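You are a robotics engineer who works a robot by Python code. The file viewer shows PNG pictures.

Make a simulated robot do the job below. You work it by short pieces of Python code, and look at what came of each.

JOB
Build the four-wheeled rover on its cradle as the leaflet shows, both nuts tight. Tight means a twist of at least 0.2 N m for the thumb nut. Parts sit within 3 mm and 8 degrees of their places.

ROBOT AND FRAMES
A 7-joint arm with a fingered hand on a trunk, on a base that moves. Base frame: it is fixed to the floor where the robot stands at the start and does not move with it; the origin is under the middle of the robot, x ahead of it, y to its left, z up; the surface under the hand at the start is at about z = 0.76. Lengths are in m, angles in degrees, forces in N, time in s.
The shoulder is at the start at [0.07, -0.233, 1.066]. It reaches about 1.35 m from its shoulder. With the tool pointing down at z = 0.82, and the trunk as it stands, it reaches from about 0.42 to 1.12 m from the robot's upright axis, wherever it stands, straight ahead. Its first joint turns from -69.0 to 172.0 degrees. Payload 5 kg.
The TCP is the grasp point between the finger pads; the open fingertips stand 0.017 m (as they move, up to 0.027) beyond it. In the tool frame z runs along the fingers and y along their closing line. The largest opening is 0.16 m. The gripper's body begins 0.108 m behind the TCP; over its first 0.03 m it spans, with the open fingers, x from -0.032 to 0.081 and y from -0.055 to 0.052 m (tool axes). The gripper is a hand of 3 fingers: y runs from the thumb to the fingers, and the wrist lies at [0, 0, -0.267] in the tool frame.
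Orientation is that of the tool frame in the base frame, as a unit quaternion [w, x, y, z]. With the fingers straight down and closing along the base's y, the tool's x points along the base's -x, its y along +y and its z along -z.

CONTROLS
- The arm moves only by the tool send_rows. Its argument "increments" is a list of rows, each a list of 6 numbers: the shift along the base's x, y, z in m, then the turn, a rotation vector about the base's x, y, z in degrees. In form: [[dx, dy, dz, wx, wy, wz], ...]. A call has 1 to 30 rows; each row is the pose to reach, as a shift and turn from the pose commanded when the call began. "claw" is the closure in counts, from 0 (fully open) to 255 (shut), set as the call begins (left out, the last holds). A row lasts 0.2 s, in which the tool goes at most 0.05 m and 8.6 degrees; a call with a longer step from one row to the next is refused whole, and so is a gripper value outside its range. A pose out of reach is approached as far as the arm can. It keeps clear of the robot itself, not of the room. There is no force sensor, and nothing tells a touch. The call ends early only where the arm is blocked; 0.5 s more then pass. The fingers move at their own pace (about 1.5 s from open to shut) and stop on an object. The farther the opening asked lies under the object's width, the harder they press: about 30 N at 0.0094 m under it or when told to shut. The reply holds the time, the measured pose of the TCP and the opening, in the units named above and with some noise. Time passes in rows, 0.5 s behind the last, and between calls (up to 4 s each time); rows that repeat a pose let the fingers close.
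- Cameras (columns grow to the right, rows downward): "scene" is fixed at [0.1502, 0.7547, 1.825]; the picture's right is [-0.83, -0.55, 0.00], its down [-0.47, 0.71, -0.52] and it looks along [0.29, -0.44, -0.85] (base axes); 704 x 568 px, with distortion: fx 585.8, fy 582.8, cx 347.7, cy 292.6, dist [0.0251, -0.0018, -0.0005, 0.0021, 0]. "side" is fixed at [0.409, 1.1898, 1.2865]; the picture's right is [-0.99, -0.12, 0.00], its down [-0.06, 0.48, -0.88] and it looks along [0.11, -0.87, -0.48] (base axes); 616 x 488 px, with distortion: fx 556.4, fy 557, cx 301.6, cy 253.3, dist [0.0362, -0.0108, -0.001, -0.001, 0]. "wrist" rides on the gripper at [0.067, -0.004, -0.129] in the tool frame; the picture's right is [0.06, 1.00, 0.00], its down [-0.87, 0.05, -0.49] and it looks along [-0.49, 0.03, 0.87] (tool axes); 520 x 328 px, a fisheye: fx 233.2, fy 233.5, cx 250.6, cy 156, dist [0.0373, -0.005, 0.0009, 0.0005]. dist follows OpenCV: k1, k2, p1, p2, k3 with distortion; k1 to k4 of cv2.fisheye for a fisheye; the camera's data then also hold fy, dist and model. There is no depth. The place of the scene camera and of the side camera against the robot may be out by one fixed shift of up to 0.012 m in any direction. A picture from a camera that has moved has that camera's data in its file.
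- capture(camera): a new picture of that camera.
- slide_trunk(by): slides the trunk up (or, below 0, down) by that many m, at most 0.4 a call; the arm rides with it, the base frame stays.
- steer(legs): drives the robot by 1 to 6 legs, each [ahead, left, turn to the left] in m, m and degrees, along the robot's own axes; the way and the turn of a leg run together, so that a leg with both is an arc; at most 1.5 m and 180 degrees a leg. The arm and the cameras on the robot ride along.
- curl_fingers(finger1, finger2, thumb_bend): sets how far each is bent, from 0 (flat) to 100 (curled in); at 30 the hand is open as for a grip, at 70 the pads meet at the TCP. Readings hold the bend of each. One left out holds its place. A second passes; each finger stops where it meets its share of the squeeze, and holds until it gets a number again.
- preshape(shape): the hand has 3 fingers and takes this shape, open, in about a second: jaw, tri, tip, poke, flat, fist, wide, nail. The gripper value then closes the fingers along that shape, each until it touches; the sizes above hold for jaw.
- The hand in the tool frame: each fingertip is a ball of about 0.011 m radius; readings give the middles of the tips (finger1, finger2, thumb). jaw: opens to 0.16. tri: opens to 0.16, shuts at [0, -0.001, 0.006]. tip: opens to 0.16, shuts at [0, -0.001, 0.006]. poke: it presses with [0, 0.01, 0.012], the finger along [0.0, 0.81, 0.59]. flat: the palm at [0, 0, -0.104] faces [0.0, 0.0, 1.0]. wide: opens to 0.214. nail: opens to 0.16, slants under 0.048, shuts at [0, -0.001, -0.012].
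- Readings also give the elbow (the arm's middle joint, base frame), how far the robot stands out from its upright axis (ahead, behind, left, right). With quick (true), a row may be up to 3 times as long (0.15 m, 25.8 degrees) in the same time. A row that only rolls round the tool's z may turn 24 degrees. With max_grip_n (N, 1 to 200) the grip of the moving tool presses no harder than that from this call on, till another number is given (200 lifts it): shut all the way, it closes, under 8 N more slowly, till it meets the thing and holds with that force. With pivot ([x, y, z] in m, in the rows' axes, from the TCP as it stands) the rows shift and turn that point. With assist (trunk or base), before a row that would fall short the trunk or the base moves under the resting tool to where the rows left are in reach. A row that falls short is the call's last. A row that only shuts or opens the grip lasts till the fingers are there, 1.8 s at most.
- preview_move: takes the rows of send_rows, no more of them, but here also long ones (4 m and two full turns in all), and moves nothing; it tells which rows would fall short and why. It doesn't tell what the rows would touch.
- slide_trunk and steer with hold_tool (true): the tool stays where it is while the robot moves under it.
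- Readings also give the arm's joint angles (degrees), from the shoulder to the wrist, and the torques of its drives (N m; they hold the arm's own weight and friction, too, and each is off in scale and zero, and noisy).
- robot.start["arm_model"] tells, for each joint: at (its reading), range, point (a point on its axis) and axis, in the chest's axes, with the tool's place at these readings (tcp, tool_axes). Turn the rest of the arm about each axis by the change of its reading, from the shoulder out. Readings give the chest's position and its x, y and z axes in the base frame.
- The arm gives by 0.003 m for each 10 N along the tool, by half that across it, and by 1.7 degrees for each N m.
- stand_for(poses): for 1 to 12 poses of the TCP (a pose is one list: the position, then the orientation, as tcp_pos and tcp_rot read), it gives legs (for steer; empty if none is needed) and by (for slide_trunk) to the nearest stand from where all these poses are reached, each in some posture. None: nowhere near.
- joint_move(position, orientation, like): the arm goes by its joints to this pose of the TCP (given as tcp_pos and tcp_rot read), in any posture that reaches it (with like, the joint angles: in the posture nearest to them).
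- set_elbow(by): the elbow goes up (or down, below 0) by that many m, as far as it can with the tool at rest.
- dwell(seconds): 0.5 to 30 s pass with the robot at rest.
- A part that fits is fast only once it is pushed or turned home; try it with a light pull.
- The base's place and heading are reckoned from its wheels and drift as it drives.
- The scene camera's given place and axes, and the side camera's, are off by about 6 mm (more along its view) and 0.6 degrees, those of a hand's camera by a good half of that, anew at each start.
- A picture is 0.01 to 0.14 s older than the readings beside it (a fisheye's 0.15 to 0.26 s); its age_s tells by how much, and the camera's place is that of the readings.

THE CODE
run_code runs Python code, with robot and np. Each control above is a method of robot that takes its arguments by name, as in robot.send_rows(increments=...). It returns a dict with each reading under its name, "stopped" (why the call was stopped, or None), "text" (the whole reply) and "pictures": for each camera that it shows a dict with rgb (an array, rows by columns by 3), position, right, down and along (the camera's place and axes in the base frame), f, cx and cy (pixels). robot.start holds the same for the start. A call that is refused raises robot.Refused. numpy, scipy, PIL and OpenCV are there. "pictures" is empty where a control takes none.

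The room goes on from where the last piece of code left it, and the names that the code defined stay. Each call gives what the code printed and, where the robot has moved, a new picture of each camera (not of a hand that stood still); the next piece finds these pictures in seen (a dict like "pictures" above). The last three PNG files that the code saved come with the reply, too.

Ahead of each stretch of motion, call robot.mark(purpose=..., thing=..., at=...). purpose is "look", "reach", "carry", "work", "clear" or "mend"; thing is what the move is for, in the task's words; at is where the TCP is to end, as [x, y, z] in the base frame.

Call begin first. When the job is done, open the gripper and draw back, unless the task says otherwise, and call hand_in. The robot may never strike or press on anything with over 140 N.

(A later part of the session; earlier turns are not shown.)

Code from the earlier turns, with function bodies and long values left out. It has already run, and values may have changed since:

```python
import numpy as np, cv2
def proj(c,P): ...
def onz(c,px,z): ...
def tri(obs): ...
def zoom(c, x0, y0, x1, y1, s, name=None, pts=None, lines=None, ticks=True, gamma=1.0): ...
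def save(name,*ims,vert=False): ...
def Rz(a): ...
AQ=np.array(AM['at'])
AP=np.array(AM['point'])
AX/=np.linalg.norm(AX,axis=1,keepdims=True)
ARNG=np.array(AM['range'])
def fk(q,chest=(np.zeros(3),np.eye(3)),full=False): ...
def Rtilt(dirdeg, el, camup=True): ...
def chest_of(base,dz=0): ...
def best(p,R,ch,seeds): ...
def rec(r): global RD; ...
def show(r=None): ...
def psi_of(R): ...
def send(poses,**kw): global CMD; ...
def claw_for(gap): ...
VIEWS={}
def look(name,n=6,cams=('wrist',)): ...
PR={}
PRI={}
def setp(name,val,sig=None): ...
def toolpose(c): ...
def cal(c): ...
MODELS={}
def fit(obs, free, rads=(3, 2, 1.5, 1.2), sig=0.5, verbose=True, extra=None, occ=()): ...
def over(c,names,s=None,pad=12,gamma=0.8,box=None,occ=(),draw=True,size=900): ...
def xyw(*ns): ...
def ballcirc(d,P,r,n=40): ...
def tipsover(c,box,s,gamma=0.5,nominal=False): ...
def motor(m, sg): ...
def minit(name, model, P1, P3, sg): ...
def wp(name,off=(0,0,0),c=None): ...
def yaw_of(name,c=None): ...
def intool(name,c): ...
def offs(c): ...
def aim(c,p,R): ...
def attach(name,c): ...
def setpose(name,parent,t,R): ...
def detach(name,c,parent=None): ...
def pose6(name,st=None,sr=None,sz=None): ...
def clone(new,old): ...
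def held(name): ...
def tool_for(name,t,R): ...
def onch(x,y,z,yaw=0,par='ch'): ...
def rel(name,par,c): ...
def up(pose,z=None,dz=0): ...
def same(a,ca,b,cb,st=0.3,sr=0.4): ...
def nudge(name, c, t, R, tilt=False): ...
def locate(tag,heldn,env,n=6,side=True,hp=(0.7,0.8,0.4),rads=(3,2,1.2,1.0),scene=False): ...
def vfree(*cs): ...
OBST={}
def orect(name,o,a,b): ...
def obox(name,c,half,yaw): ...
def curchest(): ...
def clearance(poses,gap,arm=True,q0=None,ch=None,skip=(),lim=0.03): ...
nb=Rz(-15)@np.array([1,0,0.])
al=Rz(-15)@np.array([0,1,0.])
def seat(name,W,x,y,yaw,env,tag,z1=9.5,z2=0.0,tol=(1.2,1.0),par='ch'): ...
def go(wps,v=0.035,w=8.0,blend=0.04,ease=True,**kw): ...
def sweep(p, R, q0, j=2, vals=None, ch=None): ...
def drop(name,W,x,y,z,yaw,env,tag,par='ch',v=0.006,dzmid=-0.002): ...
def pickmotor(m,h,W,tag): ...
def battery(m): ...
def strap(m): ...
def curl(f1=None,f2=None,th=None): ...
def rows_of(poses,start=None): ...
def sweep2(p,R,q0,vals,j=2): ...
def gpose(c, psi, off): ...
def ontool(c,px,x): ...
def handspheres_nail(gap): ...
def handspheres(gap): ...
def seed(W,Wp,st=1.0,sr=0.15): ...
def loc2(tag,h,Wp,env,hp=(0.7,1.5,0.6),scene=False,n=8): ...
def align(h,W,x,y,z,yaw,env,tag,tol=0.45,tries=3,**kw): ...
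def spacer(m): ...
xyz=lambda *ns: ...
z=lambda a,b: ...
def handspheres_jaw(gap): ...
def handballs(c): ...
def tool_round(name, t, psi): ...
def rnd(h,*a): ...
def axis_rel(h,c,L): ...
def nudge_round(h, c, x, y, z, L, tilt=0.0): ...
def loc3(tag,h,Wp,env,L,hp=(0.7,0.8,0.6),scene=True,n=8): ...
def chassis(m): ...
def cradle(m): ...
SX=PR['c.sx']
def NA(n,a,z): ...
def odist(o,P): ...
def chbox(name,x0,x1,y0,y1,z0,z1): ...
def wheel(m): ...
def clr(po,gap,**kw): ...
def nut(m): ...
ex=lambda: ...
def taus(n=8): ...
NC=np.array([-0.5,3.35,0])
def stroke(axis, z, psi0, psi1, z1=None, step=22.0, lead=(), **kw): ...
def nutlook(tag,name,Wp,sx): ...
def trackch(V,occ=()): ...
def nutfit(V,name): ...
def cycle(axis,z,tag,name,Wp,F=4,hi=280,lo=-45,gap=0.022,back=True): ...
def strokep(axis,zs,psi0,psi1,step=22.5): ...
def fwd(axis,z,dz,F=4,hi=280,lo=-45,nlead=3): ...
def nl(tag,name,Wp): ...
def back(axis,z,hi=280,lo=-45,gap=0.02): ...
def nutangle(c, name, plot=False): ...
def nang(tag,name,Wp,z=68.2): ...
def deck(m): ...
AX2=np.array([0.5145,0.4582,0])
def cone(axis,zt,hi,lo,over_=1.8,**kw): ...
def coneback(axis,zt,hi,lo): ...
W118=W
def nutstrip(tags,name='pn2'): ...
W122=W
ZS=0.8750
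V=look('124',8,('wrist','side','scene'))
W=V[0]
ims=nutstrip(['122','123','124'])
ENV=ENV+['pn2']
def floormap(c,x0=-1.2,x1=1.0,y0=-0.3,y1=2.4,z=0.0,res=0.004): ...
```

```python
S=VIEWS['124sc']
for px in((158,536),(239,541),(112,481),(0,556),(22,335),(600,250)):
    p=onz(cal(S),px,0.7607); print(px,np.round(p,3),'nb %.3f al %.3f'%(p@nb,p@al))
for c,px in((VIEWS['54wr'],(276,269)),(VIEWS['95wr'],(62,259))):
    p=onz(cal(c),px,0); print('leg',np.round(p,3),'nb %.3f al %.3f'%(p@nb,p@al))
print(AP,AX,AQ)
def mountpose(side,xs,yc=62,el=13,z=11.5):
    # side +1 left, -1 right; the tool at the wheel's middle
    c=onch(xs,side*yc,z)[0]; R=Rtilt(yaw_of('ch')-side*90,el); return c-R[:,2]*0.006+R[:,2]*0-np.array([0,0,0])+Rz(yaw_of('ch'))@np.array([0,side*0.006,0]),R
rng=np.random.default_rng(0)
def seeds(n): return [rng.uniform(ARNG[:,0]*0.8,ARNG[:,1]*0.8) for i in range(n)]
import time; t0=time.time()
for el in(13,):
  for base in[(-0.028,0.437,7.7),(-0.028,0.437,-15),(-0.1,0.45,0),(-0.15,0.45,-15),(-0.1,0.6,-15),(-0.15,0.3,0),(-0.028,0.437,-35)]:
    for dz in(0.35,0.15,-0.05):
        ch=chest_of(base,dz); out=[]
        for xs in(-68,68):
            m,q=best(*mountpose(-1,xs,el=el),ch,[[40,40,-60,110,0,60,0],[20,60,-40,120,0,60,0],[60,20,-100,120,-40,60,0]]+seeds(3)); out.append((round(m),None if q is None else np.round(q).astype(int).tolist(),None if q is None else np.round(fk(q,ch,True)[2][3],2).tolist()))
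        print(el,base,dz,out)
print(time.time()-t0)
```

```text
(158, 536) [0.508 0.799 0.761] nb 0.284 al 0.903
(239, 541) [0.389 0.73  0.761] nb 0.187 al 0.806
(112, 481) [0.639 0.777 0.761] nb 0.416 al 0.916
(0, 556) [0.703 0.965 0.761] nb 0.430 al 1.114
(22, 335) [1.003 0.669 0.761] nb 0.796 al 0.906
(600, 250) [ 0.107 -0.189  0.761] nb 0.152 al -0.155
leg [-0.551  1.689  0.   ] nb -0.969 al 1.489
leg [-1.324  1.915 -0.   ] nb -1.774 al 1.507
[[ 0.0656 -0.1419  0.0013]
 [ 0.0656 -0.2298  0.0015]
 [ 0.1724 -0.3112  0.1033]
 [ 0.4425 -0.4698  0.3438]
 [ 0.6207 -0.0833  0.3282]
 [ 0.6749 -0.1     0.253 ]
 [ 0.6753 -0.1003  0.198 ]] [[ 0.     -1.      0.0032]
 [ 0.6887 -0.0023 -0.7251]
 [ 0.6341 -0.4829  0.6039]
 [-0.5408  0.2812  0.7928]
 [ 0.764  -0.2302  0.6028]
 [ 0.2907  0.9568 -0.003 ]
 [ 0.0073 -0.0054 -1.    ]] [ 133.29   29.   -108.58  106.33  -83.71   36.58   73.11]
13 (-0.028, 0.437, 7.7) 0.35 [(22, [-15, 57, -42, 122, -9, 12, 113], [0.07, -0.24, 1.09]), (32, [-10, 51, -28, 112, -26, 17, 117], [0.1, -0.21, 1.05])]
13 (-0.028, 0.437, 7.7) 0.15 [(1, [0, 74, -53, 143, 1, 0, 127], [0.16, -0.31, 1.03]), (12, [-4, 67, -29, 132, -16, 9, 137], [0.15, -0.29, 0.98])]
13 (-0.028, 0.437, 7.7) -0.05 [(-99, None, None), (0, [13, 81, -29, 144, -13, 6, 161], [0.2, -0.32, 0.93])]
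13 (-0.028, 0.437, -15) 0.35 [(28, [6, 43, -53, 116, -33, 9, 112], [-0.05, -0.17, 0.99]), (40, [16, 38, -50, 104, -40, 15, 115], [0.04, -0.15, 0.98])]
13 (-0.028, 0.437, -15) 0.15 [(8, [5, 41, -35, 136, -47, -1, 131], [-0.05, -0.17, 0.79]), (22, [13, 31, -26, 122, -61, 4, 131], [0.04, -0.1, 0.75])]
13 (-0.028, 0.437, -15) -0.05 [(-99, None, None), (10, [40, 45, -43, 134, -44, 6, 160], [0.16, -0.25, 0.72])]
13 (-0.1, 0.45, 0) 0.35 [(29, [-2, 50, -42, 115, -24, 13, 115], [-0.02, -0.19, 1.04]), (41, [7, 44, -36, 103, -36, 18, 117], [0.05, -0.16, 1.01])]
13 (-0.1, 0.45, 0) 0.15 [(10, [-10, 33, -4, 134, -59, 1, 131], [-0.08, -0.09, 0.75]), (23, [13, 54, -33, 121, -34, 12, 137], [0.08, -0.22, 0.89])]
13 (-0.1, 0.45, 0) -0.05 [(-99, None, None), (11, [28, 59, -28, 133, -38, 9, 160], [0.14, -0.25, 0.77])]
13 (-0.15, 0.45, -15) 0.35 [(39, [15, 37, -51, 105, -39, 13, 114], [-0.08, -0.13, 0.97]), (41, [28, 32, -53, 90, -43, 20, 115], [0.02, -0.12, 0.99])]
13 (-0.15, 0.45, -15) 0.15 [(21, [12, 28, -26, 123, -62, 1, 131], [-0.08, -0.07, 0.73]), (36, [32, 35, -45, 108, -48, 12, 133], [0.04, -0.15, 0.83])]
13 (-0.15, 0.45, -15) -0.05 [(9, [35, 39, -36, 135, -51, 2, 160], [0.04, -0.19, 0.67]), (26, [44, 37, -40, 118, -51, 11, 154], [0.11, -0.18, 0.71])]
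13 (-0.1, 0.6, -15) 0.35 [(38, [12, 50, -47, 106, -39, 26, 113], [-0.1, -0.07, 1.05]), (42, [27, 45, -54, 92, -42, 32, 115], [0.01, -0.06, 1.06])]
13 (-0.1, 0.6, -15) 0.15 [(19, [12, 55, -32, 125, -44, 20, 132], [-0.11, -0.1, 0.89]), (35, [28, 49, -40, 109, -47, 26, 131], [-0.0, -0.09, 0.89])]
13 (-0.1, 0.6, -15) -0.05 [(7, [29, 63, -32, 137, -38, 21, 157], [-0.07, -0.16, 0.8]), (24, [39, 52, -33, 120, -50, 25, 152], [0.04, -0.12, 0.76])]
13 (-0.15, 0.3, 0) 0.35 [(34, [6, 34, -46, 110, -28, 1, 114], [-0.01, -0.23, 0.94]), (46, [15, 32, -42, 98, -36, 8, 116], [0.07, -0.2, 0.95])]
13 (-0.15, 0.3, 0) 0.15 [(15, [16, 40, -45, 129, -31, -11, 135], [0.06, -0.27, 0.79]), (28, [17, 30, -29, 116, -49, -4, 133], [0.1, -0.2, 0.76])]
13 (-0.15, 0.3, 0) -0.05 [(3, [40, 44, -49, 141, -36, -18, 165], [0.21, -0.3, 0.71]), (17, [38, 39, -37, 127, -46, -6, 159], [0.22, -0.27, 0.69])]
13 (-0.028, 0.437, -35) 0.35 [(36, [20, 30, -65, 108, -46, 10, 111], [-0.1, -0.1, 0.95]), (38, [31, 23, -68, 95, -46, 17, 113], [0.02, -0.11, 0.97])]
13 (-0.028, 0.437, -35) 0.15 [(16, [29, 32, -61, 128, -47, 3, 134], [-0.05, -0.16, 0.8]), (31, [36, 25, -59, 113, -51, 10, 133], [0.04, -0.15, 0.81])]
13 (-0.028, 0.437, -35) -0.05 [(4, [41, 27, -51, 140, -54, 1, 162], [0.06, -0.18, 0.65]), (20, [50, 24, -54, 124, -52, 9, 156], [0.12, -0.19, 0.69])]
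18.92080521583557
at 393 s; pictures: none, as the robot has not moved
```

```python
import inspect, time
print(sorted(VIEWS.keys()))
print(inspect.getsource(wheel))
sc,si=VIEWS['124sc'],VIEWS['124si']
save('a.png',zoom(sc,0,0,704,568,1.7,gamma=0.8))
save('b.png',zoom(si,0,0,616,488,1.8,gamma=0.8))
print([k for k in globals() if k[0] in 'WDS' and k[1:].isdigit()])
```

```text
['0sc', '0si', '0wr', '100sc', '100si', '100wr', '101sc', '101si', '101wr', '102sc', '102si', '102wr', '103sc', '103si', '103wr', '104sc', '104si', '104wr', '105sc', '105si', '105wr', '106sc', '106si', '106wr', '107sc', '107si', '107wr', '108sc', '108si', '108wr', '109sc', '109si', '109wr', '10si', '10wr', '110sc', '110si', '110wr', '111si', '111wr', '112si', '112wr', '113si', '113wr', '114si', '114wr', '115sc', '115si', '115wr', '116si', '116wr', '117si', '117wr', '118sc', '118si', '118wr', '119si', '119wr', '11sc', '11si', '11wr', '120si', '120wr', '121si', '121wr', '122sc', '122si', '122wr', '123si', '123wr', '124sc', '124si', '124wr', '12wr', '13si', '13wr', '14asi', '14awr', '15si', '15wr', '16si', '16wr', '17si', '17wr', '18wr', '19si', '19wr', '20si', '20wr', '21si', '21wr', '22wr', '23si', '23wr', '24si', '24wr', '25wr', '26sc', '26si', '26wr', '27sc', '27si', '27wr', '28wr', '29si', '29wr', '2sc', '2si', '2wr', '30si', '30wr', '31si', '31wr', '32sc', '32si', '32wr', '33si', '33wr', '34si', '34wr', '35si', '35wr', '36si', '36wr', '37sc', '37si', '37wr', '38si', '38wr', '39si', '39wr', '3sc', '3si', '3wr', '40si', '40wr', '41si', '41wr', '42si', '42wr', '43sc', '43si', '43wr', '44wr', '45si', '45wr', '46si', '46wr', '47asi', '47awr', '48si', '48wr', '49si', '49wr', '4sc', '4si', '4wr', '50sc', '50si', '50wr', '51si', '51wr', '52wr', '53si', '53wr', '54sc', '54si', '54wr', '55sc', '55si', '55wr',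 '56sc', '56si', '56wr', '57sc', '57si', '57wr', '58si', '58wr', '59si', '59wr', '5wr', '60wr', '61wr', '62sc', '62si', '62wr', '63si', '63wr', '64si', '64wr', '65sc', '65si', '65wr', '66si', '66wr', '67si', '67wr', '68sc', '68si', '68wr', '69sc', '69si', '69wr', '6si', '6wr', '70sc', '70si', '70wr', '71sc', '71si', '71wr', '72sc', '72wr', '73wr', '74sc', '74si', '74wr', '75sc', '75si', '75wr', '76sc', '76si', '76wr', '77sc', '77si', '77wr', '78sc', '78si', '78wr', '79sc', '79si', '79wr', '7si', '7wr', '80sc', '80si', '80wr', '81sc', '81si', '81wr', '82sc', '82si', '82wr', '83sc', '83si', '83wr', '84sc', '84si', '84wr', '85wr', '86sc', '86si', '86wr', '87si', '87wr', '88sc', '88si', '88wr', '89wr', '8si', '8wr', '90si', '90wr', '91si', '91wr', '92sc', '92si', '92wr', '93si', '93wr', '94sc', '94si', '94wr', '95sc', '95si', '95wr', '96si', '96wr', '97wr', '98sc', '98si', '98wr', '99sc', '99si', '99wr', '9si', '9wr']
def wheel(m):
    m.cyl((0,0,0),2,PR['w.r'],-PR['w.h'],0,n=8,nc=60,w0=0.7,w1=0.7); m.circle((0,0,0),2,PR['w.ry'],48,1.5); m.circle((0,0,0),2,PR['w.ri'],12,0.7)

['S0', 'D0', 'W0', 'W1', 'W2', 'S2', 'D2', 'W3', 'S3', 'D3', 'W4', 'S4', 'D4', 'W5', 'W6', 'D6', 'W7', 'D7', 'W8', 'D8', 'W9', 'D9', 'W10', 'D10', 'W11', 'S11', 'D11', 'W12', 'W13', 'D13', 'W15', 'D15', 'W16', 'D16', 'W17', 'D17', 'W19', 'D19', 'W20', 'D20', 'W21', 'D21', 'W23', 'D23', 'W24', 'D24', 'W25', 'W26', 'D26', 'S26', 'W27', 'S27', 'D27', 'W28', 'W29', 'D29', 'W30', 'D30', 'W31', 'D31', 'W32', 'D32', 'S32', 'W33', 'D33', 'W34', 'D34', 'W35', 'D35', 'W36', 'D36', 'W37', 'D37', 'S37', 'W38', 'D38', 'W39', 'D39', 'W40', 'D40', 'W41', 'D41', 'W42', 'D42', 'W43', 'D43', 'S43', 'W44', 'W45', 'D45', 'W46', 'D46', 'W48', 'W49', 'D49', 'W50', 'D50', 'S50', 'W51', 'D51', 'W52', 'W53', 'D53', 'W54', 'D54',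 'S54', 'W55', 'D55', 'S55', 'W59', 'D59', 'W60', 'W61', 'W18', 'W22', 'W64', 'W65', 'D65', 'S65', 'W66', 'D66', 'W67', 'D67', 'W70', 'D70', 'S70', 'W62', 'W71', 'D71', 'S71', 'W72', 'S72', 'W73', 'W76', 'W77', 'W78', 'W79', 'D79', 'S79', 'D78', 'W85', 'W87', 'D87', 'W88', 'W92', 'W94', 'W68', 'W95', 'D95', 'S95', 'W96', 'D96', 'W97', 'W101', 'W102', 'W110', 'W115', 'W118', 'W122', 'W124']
at 393 s; pictures: a.png, b.png
```

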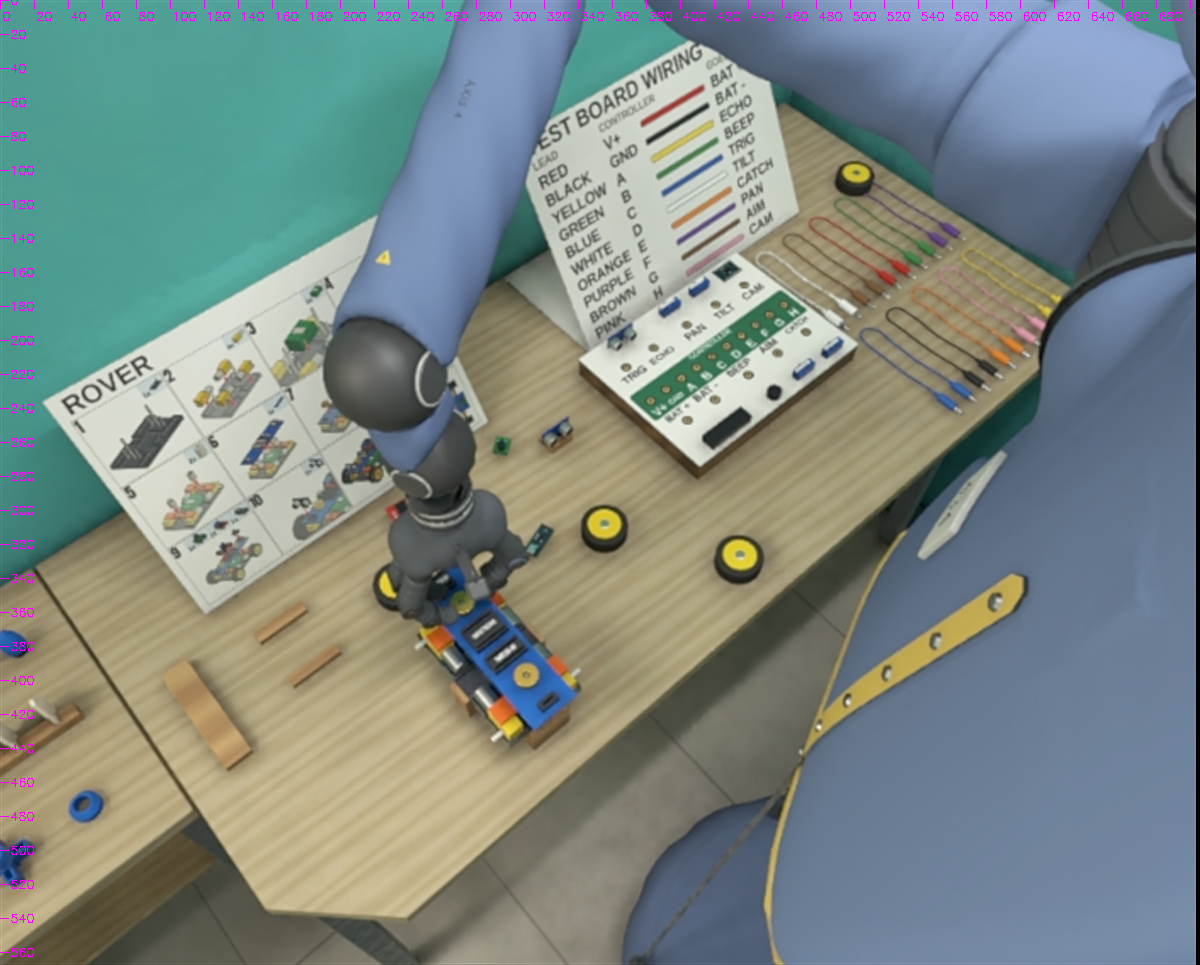

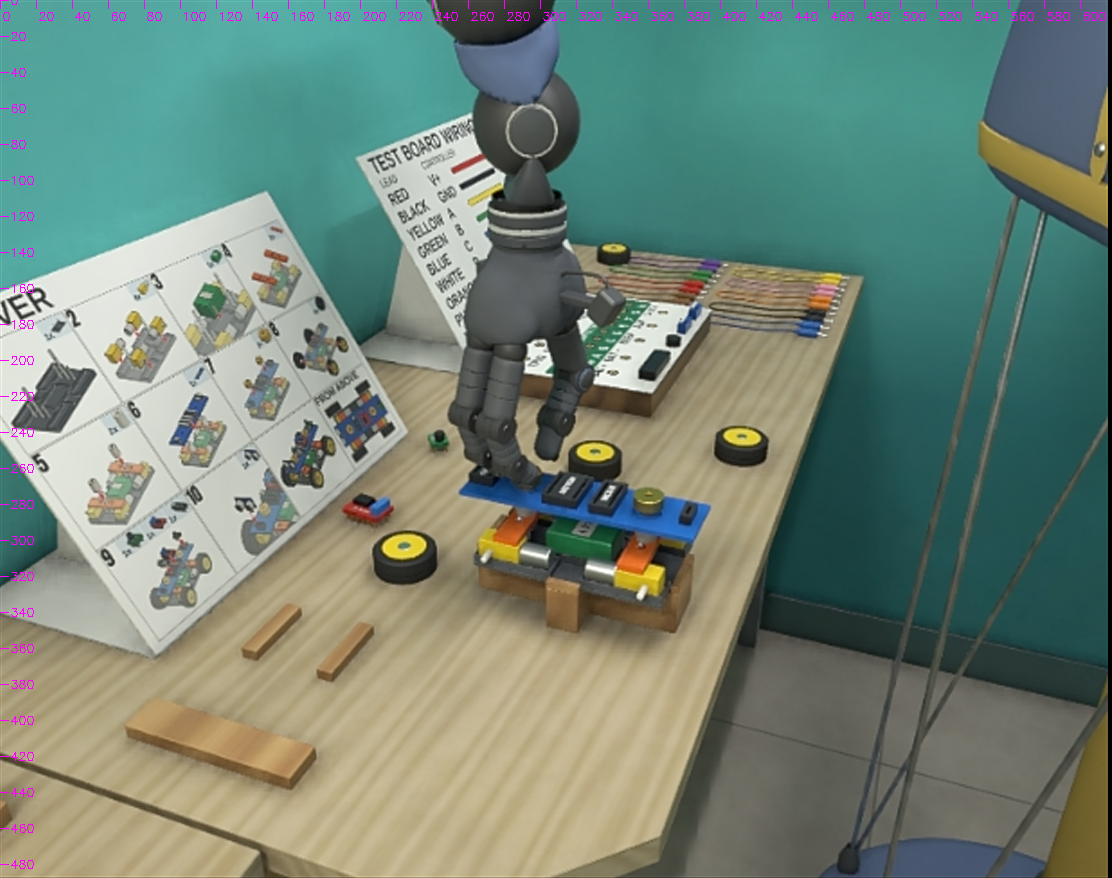

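```python
def bestviews(P,n=6,cam='wrist'):
    out=[]
    for k,c in VIEWS.items():
        if c['cam']!=cam: continue
        d=cal(c); uv=proj(d,P); v=P-d['position']; 
        if v@d['along']<0: continue
        if 15<uv[0]<505 and 15<uv[1]<300: out.append((round(float(np.linalg.norm(v)),3),k,np.round(uv).astype(int).tolist()))
    return sorted(out)[:n]
for w in ('w1','w2','w3'):
    print(w,wp(w),bestviews(wp(w),8))
for sx in(-68,68):
  for sy in(-59,59):
    print(sx,sy,bestviews(onch(sx,sy,11.5)[0],8))
ims=[]
for w in ('w1','w2','w3'):
    for d,k,uv in bestviews(wp(w),2):
        r=int(0.04/d*233)
        ims.append(zoom(VIEWS[k],uv[0]-r,uv[1]-r,uv[0]+r,uv[1]+r,200/r,gamma=0.8,ticks=False))
save('a.png',*ims[:3]); save('b.png',*ims[3:])
```

```text
w1 [0.6284 0.4503 0.7814] [(0.126, '34wr', [397, 48]), (0.127, '35wr', [397, 55]), (0.138, '97wr', [159, 78]), (0.14, '96wr', [159, 78]), (0.153, '33wr', [369, 42]), (0.156, '36wr', [369, 43]), (0.175, '95wr', [175, 69]), (0.216, '20wr', [398, 77])]
w2 [0.4693 0.2498 0.7819] [(0.221, '52wr', [485, 90]), (0.243, '53wr', [456, 78]), (0.244, '51wr', [453, 77]), (0.274, '64wr', [36, 66]), (0.275, '97wr', [357, 273]), (0.277, '96wr', [356, 271]), (0.293, '95wr', [349, 245]), (0.299, '63wr', [55, 55])]
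w3 [0.3125 0.1956 0.7817] [(0.362, '92wr', [20, 22]), (0.378, '90wr', [23, 83]), (0.381, '93wr', [27, 95]), (0.385, '94wr', [28, 96]), (0.386, '68wr', [20, 51]), (0.387, '122wr', [16, 17]), (0.39, '91wr', [32, 116]), (0.399, '20wr', [156, 282])]
-68 -59 [(0.145, '49wr', [274, 54]), (0.151, '9wr', [281, 114]), (0.156, '8wr', [279, 111]), (0.159, '31wr', [135, 59]), (0.161, '72wr', [258, 259]), (0.161, '73wr', [259, 260]), (0.164, '7wr', [276, 109]), (0.171, '30wr', [142, 53])]
-68 59 [(0.171, '16wr', [272, 171]), (0.177, '14awr', [270, 170]), (0.177, '15wr', [271, 170]), (0.183, '13wr', [269, 158]), (0.185, '24wr', [91, 105]), (0.186, '70wr', [332, 45]), (0.192, '23wr', [99, 99]), (0.192, '49wr', [258, 208])]
68 -59 [(0.145, '42wr', [224, 84]), (0.157, '41wr', [225, 80]), (0.161, '72wr', [64, 173]), (0.161, '73wr', [63, 174]), (0.172, '20wr', [274, 173]), (0.174, '97wr', [219, 270]), (0.176, '96wr', [219, 268]), (0.18, '19wr', [273, 163])]
68 59 [(0.15, '24wr', [284, 113]), (0.158, '23wr', [283, 107]), (0.176, '22wr', [228, 268]), (0.183, '97wr', [64, 207]), (0.185, '96wr', [66, 206]), (0.195, '33wr', [494, 135]), (0.197, '21wr', [231, 234]), (0.197, '31wr', [343, 191])]
at 393 s; pictures: a.png, b.png
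```

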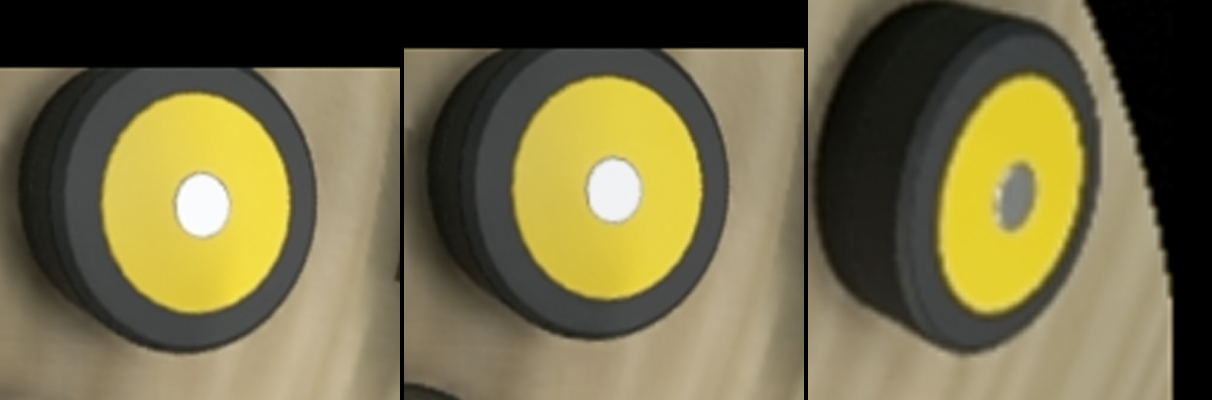

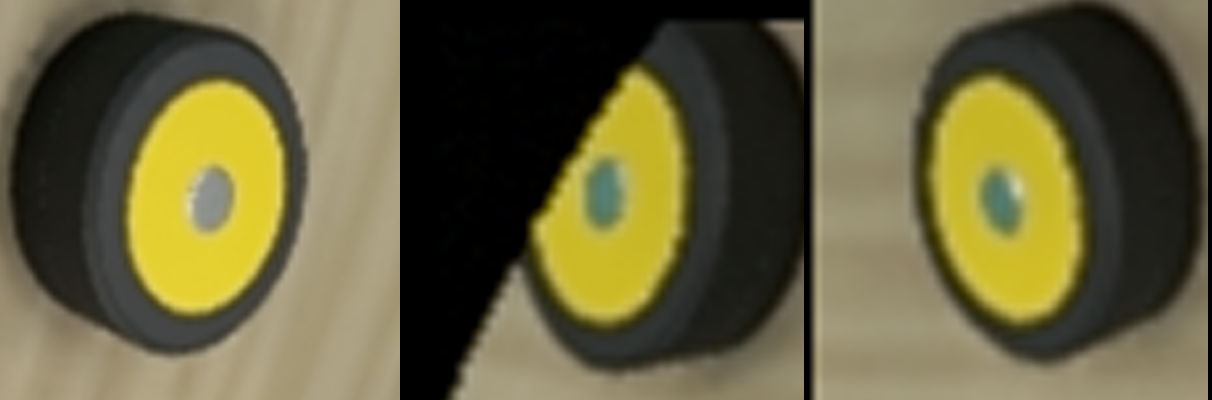

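```python
ims=[]
for (sx,sy),ks in {(-68,-53):['49wr','31wr','72wr'],(68,-53):['42wr','72wr','97wr'],(68,53):['24wr','97wr'],(-68,53):['16wr','70wr']}.items():
    for k in ks:
        c=VIEWS[k]; uv=proj(cal(c),onch(sx,sy,11.5)[0]); r=24
        ims.append(zoom(c,uv[0]-r,uv[1]-r,uv[0]+r,uv[1]+r,5,gamma=1.0,ticks=False))
save('a.png',np.concatenate([i[:239,:239] for i in ims[:5]],1),np.concatenate([i[:239,:239] for i in ims[5:]],1),vert=True)
P8=tri([(cal(si),(178,194)),(cal(sc),(232,250))])
print(OBST.keys())
print(OBST['leaflet'] if 'leaflet' in OBST else None)
```

```text
dict_keys(['leaf', 'leafbase', 'test', 'testbase', 'board', 'wall', 'wallR', 'rib', 'chassis', 'cradX', 'cradY', 'deck', 'skM', 'skC', 'skB', 'skS', 'shF', 'shN', 'stF', 'stN', 'w1', 'w2', 'w3', 'w4', 'red', 'beep', 'mcu', 'son', 'stud1', 'stud2'])
None
at 393 s; pictures: a.png
```

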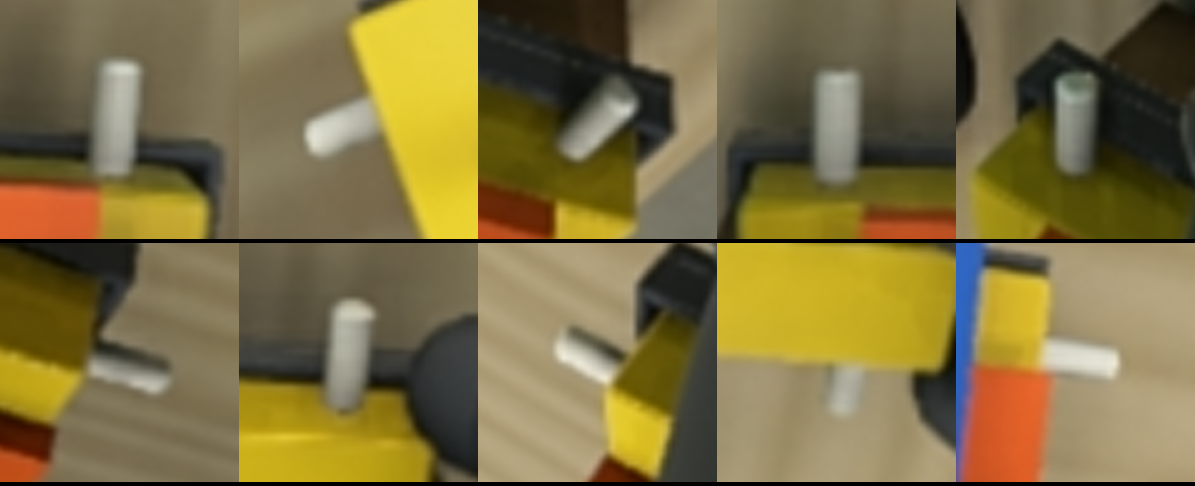

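```python
_,o,u,v=OBST['leaf']; print(o,u,v)
def leafview(c,s0,s1,t0,t1,res=0.0003,gamma=1.0):
    U=np.linalg.norm(u); V=np.linalg.norm(v)
    S,T=np.meshgrid(np.arange(s0,s1,res/U),np.arange(t0,t1,res/V) if t1>t0 else np.arange(t0,t1,-res/V))
    uv=proj(cal(c),o+S[...,None]*u+T[...,None]*v).astype(np.float32)
    return cv2.remap((255*(c['rgb']/255.)**gamma).astype(np.uint8),uv[...,0],uv[...,1],cv2.INTER_CUBIC)
save('a.png',leafview(VIEWS['124si'],0,1,0,1,0.0005))
for s,t in ((0.85,0.5),(0.85,0.15),(0.85,0.85),(0.15,0.5),(0.15,0.15),(0.15,0.85)):
    print(s,t,bestviews(o+s*u+t*v,5))
```

```text
[0.6857 0.1966 0.7652] [ 0.1085  0.4054 -0.0019] [ 0.1458 -0.0397  0.2587]
0.85 0.5 [(0.184, '33wr', [35, 295]), (0.184, '36wr', [36, 291]), (0.393, '2wr', [286, 214]), (0.398, '114wr', [435, 288]), (0.407, '37wr', [20, 250])]
0.85 0.15 [(0.171, '34wr', [135, 244]), (0.173, '35wr', [137, 247]), (0.189, '33wr', [151, 215]), (0.19, '36wr', [152, 212]), (0.255, '67wr', [114, 272])]
0.85 0.85 [(0.371, '2wr', [273, 277]), (0.706, '0wr', [503, 235])]
0.15 0.5 [(0.167, '59wr', [486, 218]), (0.373, '2wr', [113, 145]), (0.374, '19wr', [495, 271]), (0.374, '20wr', [496, 280]), (0.403, '101wr', [444, 278])]
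0.15 0.15 [(0.144, '52wr', [133, 166]), (0.171, '53wr', [154, 140]), (0.172, '51wr', [151, 137]), (0.19, '60wr', [487, 91]), (0.19, '61wr', [487, 92])]
0.15 0.85 [(0.35, '2wr', [79, 208]), (0.436, '0wr', [451, 223])]
at 393 s; pictures: a.png
```

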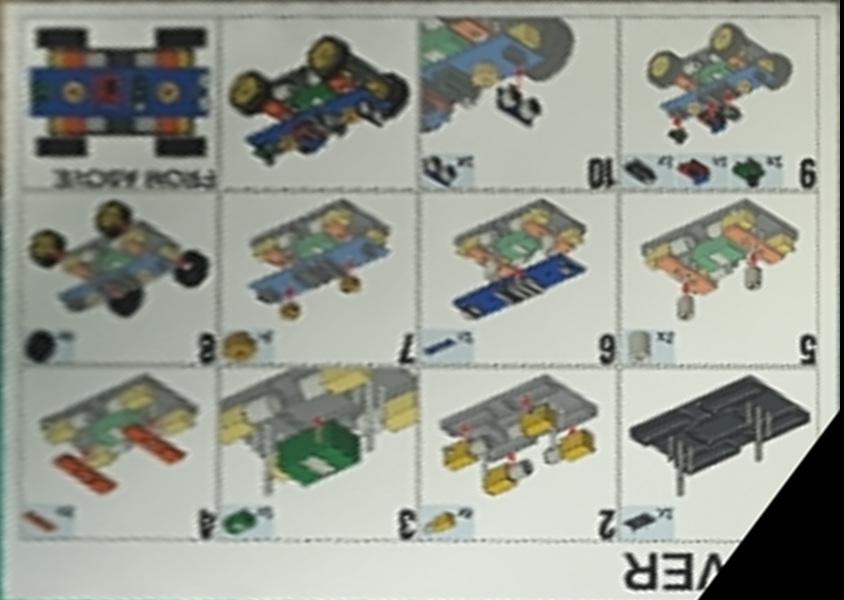

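```python
f=lambda k,*a,**kw: leafview(VIEWS[k],*a,**kw)[::-1,::-1]
save('a.png',f('59wr',0.0,0.28,0.3,0.63,0.0002),f('52wr',0.0,0.28,0.0,0.33,0.0002))
save('b.png',f('52wr',0.24,0.52,0.0,0.33,0.0002),f('60wr',0.0,0.28,0.0,0.33,0.0002))
```

```text
at 393 s; pictures: a.png, b.png
```

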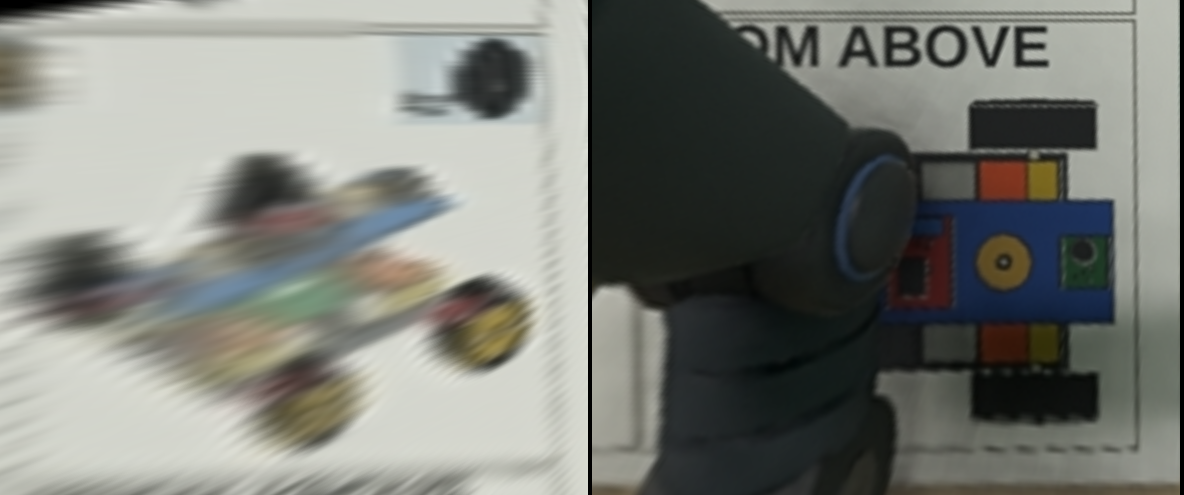

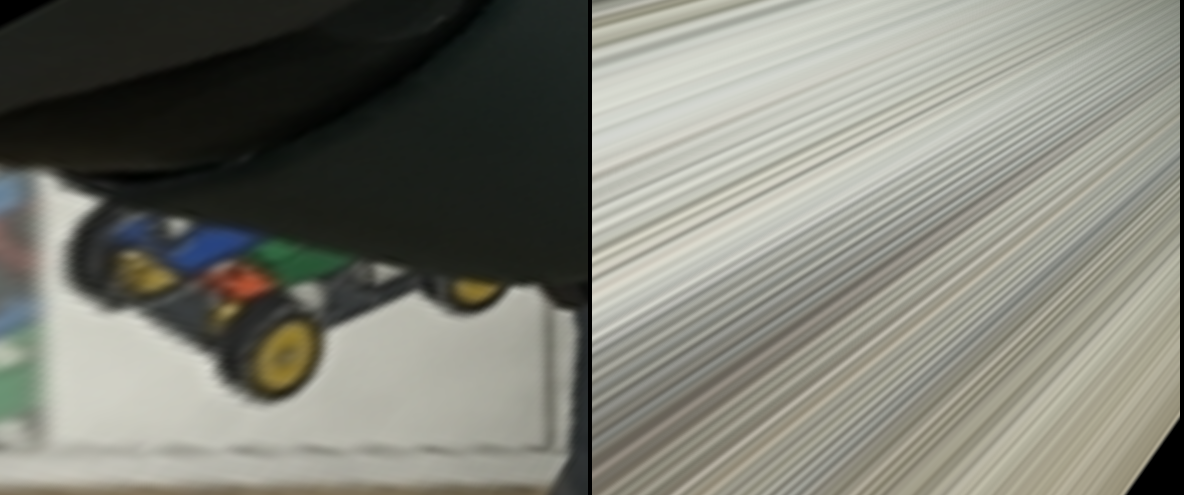

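```python
print(ARNG, AQ); print(np.round(AP,3)); print(np.round(AX,3))
for k,o_ in OBST.items(): print(k,[np.round(x,3).tolist() if not isinstance(x,str) and np.ndim(x)<2 else (x if isinstance(x,str) else round(float(np.degrees(np.arctan2(x[1,0],x[0,0]))),1)) for x in o_])
print({k:round(v,2) for k,v in PR.items() if k.startswith('w') or k.startswith('he.') or k.startswith('scene') or k.startswith('side') or k=='tz' or k.startswith('cr.') or k.startswith('ch.')})
print(RD)
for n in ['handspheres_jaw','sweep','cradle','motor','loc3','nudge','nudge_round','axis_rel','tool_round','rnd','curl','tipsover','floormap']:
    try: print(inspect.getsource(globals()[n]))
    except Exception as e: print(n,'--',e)
```

```text
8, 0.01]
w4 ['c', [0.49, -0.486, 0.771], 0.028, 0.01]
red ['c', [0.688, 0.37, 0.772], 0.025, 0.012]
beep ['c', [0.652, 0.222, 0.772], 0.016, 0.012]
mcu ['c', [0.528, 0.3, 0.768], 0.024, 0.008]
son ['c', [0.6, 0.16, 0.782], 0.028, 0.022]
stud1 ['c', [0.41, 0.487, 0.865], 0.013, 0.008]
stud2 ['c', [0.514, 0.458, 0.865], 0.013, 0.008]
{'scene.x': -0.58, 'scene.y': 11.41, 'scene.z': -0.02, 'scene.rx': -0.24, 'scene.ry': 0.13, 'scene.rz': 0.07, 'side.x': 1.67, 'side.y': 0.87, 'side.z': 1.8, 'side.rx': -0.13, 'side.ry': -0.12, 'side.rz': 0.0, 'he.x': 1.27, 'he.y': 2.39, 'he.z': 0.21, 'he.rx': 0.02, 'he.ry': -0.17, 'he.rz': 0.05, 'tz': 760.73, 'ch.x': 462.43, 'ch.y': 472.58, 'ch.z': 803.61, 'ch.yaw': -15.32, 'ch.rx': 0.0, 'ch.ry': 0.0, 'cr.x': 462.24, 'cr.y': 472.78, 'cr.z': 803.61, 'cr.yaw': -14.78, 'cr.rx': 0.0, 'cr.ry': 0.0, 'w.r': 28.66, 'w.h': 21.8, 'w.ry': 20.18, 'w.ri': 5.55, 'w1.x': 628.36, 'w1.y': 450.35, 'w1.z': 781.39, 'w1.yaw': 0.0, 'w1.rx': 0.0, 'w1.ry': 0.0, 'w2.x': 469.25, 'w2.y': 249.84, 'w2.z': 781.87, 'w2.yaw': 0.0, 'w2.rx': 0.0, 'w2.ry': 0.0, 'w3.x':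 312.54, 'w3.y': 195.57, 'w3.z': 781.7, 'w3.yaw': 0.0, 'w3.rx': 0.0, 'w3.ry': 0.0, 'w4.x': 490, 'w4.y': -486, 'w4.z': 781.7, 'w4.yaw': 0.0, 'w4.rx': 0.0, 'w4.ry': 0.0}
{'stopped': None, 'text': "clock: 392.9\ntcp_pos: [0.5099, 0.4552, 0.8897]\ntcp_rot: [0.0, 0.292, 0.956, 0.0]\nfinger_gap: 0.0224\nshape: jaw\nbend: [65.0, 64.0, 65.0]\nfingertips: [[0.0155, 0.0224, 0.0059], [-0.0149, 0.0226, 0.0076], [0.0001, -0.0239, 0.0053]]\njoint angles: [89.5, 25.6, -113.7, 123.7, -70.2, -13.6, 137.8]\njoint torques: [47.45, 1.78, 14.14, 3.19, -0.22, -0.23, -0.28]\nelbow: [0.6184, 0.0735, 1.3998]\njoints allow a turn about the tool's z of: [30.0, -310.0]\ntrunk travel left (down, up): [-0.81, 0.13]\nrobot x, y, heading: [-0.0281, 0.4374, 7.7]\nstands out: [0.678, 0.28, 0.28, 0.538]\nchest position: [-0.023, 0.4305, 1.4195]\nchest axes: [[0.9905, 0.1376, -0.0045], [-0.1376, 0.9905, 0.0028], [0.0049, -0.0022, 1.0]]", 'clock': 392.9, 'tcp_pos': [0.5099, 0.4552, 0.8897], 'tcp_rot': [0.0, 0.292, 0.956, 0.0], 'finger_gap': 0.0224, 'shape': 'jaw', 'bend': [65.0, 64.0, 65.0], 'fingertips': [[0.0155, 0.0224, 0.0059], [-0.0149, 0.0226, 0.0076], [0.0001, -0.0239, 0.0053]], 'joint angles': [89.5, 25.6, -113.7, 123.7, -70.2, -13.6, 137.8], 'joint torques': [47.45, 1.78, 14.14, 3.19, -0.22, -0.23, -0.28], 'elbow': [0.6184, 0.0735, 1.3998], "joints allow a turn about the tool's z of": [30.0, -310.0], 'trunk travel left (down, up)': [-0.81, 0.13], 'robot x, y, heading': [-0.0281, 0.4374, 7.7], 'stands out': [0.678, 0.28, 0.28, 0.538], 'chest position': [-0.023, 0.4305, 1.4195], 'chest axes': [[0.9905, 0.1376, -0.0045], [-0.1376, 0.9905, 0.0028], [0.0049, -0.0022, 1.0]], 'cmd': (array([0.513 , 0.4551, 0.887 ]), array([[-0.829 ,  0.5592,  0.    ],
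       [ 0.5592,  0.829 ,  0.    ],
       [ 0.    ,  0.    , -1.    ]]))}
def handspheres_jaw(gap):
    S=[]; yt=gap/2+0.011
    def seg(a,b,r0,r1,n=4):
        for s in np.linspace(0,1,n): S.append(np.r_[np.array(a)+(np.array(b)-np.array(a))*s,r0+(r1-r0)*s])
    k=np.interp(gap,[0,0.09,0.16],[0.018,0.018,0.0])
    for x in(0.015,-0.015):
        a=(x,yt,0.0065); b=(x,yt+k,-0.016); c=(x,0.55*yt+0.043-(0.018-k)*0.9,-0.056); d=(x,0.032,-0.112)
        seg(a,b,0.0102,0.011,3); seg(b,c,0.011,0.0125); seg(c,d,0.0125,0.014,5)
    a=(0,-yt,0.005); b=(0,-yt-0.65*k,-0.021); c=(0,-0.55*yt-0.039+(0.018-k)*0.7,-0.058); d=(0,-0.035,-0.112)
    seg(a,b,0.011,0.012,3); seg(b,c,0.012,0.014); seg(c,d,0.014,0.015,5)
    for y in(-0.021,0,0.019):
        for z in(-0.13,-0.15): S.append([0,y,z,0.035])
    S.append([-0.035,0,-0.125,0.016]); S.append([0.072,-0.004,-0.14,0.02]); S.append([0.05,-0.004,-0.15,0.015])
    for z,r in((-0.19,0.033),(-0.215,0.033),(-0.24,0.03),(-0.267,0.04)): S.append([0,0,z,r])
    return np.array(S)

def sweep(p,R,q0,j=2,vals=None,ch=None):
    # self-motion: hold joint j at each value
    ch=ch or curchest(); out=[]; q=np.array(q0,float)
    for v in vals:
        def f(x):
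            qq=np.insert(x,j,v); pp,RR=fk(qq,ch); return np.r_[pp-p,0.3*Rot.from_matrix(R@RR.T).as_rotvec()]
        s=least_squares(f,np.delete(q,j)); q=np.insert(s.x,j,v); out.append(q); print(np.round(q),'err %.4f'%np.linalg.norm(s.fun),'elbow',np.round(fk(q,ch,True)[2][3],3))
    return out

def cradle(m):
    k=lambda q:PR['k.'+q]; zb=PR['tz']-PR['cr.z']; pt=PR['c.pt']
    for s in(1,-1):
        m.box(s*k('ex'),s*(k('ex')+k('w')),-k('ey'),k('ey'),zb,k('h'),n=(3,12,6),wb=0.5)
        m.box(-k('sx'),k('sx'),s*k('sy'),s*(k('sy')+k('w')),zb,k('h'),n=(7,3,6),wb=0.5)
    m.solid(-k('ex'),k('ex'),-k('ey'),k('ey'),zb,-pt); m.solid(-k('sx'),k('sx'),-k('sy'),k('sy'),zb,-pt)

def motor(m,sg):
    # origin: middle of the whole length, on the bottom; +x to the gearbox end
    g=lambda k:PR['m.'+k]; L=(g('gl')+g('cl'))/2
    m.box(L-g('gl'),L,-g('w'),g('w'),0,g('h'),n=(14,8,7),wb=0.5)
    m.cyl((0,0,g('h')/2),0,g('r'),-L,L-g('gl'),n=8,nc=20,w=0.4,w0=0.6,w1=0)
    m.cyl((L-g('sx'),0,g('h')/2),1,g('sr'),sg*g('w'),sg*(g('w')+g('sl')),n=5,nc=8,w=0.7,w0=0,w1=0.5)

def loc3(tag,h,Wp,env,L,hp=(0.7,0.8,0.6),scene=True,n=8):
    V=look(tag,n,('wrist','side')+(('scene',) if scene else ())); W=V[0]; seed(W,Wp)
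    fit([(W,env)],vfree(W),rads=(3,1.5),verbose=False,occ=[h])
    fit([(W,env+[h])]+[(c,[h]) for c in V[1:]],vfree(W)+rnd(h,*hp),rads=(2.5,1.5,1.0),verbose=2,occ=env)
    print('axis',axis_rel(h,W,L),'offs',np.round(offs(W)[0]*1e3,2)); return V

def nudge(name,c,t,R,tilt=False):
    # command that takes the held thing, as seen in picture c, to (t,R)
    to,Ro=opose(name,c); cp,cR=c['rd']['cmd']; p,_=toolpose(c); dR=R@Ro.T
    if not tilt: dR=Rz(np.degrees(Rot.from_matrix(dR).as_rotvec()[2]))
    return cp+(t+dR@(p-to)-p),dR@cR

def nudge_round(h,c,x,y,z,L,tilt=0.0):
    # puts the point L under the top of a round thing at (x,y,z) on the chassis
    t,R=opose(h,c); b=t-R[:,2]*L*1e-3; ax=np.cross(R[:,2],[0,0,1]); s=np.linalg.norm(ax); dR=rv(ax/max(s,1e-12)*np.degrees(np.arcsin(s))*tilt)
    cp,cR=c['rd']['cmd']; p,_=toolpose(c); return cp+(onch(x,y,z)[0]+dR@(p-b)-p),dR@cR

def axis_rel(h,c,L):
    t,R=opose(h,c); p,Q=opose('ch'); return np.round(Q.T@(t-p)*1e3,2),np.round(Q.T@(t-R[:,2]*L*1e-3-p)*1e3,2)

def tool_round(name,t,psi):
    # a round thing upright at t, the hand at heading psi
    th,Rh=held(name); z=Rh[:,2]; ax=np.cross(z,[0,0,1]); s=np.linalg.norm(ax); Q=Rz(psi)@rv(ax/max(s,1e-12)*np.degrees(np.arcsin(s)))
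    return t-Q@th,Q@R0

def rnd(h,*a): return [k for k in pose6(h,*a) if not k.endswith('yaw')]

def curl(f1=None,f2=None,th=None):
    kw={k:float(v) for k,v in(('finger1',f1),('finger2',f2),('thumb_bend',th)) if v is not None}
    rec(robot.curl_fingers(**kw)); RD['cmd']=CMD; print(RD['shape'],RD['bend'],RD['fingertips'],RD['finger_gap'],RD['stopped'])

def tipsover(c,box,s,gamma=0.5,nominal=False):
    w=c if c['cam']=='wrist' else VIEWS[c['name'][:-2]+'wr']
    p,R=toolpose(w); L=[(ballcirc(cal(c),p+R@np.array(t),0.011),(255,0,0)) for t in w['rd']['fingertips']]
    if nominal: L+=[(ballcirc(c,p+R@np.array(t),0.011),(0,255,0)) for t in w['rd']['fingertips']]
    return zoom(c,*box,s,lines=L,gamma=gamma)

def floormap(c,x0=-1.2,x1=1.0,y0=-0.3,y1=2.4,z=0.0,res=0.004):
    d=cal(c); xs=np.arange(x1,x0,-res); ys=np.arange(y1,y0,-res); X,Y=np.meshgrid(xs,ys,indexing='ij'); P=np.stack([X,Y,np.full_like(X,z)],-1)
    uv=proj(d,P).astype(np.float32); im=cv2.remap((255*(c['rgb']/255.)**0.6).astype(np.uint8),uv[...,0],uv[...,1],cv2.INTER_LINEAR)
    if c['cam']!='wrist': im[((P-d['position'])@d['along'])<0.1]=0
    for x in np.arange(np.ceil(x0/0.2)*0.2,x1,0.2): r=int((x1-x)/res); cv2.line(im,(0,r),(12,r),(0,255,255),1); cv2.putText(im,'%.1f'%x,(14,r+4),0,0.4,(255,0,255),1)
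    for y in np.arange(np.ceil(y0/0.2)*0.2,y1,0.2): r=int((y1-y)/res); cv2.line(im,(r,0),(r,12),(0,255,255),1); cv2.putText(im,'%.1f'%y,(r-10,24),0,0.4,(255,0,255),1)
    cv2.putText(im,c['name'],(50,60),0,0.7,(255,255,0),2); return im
at 393 s; pictures: none, as the robot has not moved
```

```python
print(ARNG.tolist(), AQ); print(np.round(AP,3).tolist()); print(np.round(AX,3).tolist())
for k,o_ in list(OBST.items())[:8]: print(k,[np.round(x,3).tolist() if not isinstance(x,str) and np.ndim(x)<2 else (x if isinstance(x,str) else round(float(np.degrees(np.arctan2(x[1,0],x[0,0]))),1)) for x in o_])
save('a.png',over(VIEWS['34wr'],['w1'],size=550,gamma=0.5),over(VIEWS['97wr'],['w1'],size=550,gamma=0.5))
save('b.png',over(VIEWS['34wr'],['w1'],size=550,gamma=0.5,draw=False),over(VIEWS['52wr'],['w2'],size=550,gamma=0.5,draw=False))
```

```text
[[-66.0, 170.0], [-23.0, 147.0], [-147.0, 147.0], [2.0, 144.0], [-84.0, 84.0], [-115.0, 115.0], [-172.0, 172.0]] [ 133.29   29.   -108.58  106.33  -83.71   36.58   73.11]
[[0.066, -0.142, 0.001], [0.066, -0.23, 0.002], [0.172, -0.311, 0.103], [0.442, -0.47, 0.344], [0.621, -0.083, 0.328], [0.675, -0.1, 0.253], [0.675, -0.1, 0.198]]
[[0.0, -1.0, 0.003], [0.689, -0.002, -0.725], [0.634, -0.483, 0.604], [-0.541, 0.281, 0.793], [0.764, -0.23, 0.603], [0.291, 0.957, -0.003], [0.007, -0.005, -1.0]]
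leaf ['r', [0.686, 0.197, 0.765], [0.109, 0.405, -0.002], [0.146, -0.04, 0.259]]
leafbase ['r', [0.686, 0.197, 0.762], [0.109, 0.405, 0.0], [0.181, -0.048, 0.0]]
test ['r', [0.64, 0.023, 0.763], [-0.109, -0.406, 0.0], [0.145, -0.039, 0.26]]
testbase ['r', [0.64, 0.023, 0.763], [-0.109, -0.406, 0.0], [0.181, -0.048, 0.0]]
board ['b', [0.488, -0.049, 0.776], [0.11, 0.145, 0.02], -15.0]
wall ['b', [0.884, -0.237, 1.0], [0.1, 2.0, 1.0], -15.0]
wallR ['b', [0.137, -0.586, 1.0], [2.0, 0.1, 1.0], -15.0]
rib ['r', [0.779, 0.255, 0.765], [0.092, -0.025, 0.0], [0.0, 0.0, 0.13]]
at 393 s; pictures: a.png, b.png
```

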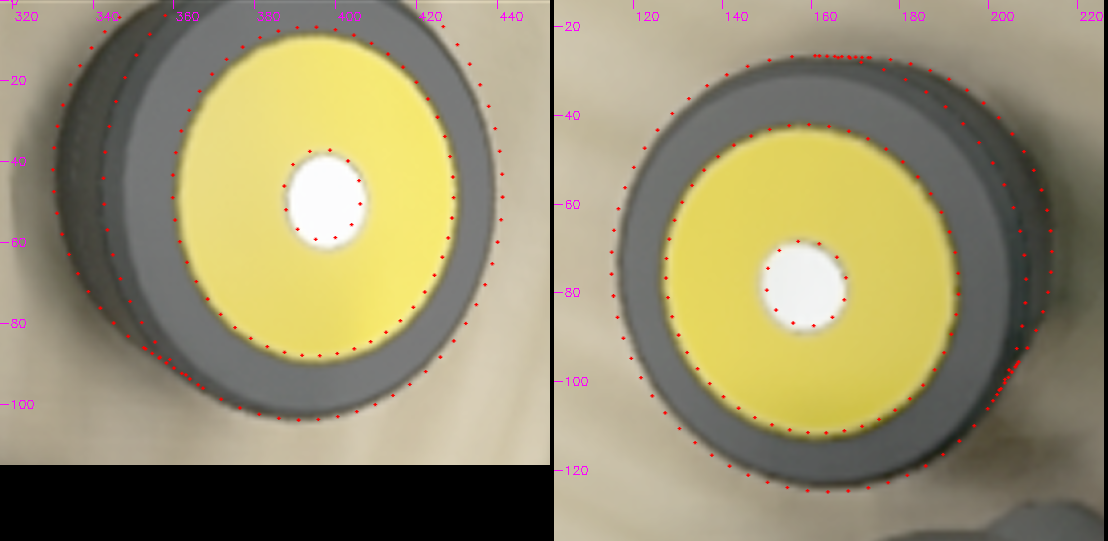

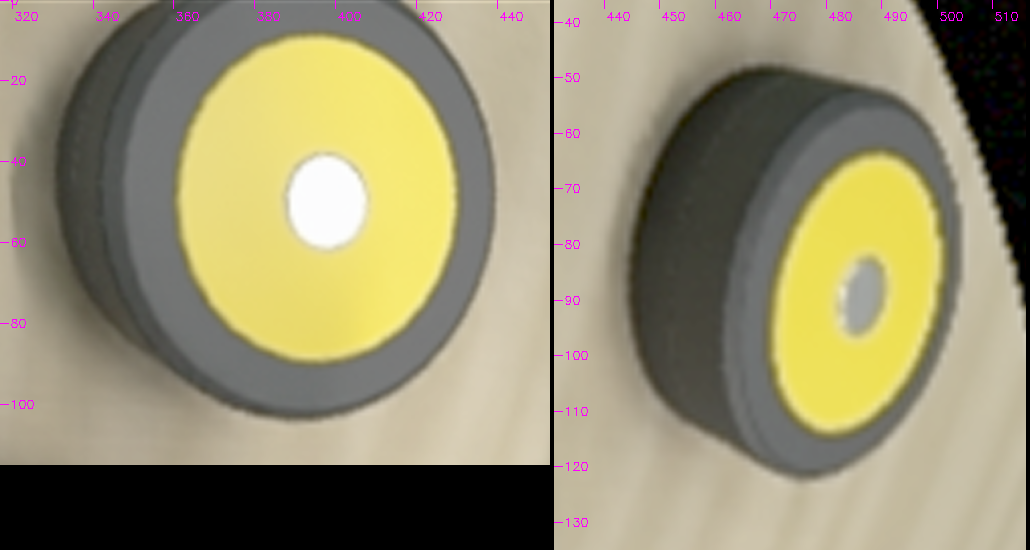

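```python
def wheel(m):
    g=lambda k:PR['w.'+k]
    m.cyl((0,0,0),2,g('r'),-g('h')+g('c'),-g('c'),n=8,nc=60,w0=0.7,w1=0.6)
    m.prims.append(('c',np.zeros(3),2,g('rt'),-g('h'),0))
    m.circle((0,0,0),2,g('rt'),48,0.5); m.circle((0,0,g('e')),2,g('ry'),48,1.5); m.circle((0,0,g('e2')),2,g('ri'),16,0.7)
MODELS['wheel']=wheel
setp('w.r',28.1,1.0); setp('w.h',20.3,1.5); setp('w.c',1.8,0.6); setp('w.rt',26.3,1.0); setp('w.ry',20.1,1.0); setp('w.ri',5.5,0.5); setp('w.e',0.3,0.5); setp('w.e2',1.0,0.7)
for w_ in('w1','w2','w3'): PR[w_+'.z']=781.0
def ex(): return np.array([(PR[w_+'.z']-PR['w.h']-PR['tz'])/0.2 for w_ in('w1','w2','w3')])
obs=[(VIEWS[k],['w1']) for k in('34wr','35wr','97wr','96wr','33wr','95wr','20wr')]+[(VIEWS[k],['w2']) for k in('52wr','53wr','51wr','97wr','64wr')]+[(VIEWS['124si'],['w1','w3']),(VIEWS['124sc'],['w2','w3']),(VIEWS['65si'],['w1','w3'])]
for k in xyz('w1')+xyz('w2')+xyz('w3'): PRI.pop(k,None)
A=fit(obs,['w.'+k for k in('r','h','c','rt','ry','ri','e','e2')]+xyz('w1')+xyz('w2')+xyz('w3'),rads=(2,1.5,1.0,1.0),extra=ex)
save('a.png',over(VIEWS['34wr'],['w1'],size=550,gamma=0.5),over(VIEWS['97wr'],['w1'],size=550,gamma=0.5))
save('b.png',over(VIEWS['52wr'],['w2'],size=400,gamma=0.5),over(VIEWS['124si'],['w1'],size=400,gamma=0.5),over(VIEWS['124sc'],['w4'],size=400,gamma=0.7))
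```

```text
34wr n154 med0.54 | 35wr n73 med0.54 | 97wr n203 med0.23 | 96wr n201 med0.26 | 33wr n172 med0.22 | 95wr n202 med0.48 | 20wr n156 med0.70 | 52wr n112 med0.24 | 53wr n197 med0.26 | 51wr n213 med0.19 | 97wr n0 med0.00 | 64wr n128 med0.67 | 124si n438 med0.20 | 124sc n430 med0.31 | 65si n437 med0.20
w.r 28.92(0.03), w.h 20.19(0.20), w.c 0.40(0.14), w.rt 26.89(0.07), w.ry 19.95(0.02), w.ri 5.59(0.06), w.e 1.57(0.13), w.e2 1.88(0.18), w1.x 628.04(0.02), w1.y 450.60(0.02), w1.z 780.32(0.13), w2.x 468.59(0.07), w2.y 249.33(0.04), w2.z 781.13(0.14), w3.x 312.44(0.12), w3.y 196.17(0.24), w3.z 780.64(0.22)
at 393 s; pictures: a.png, b.png
```

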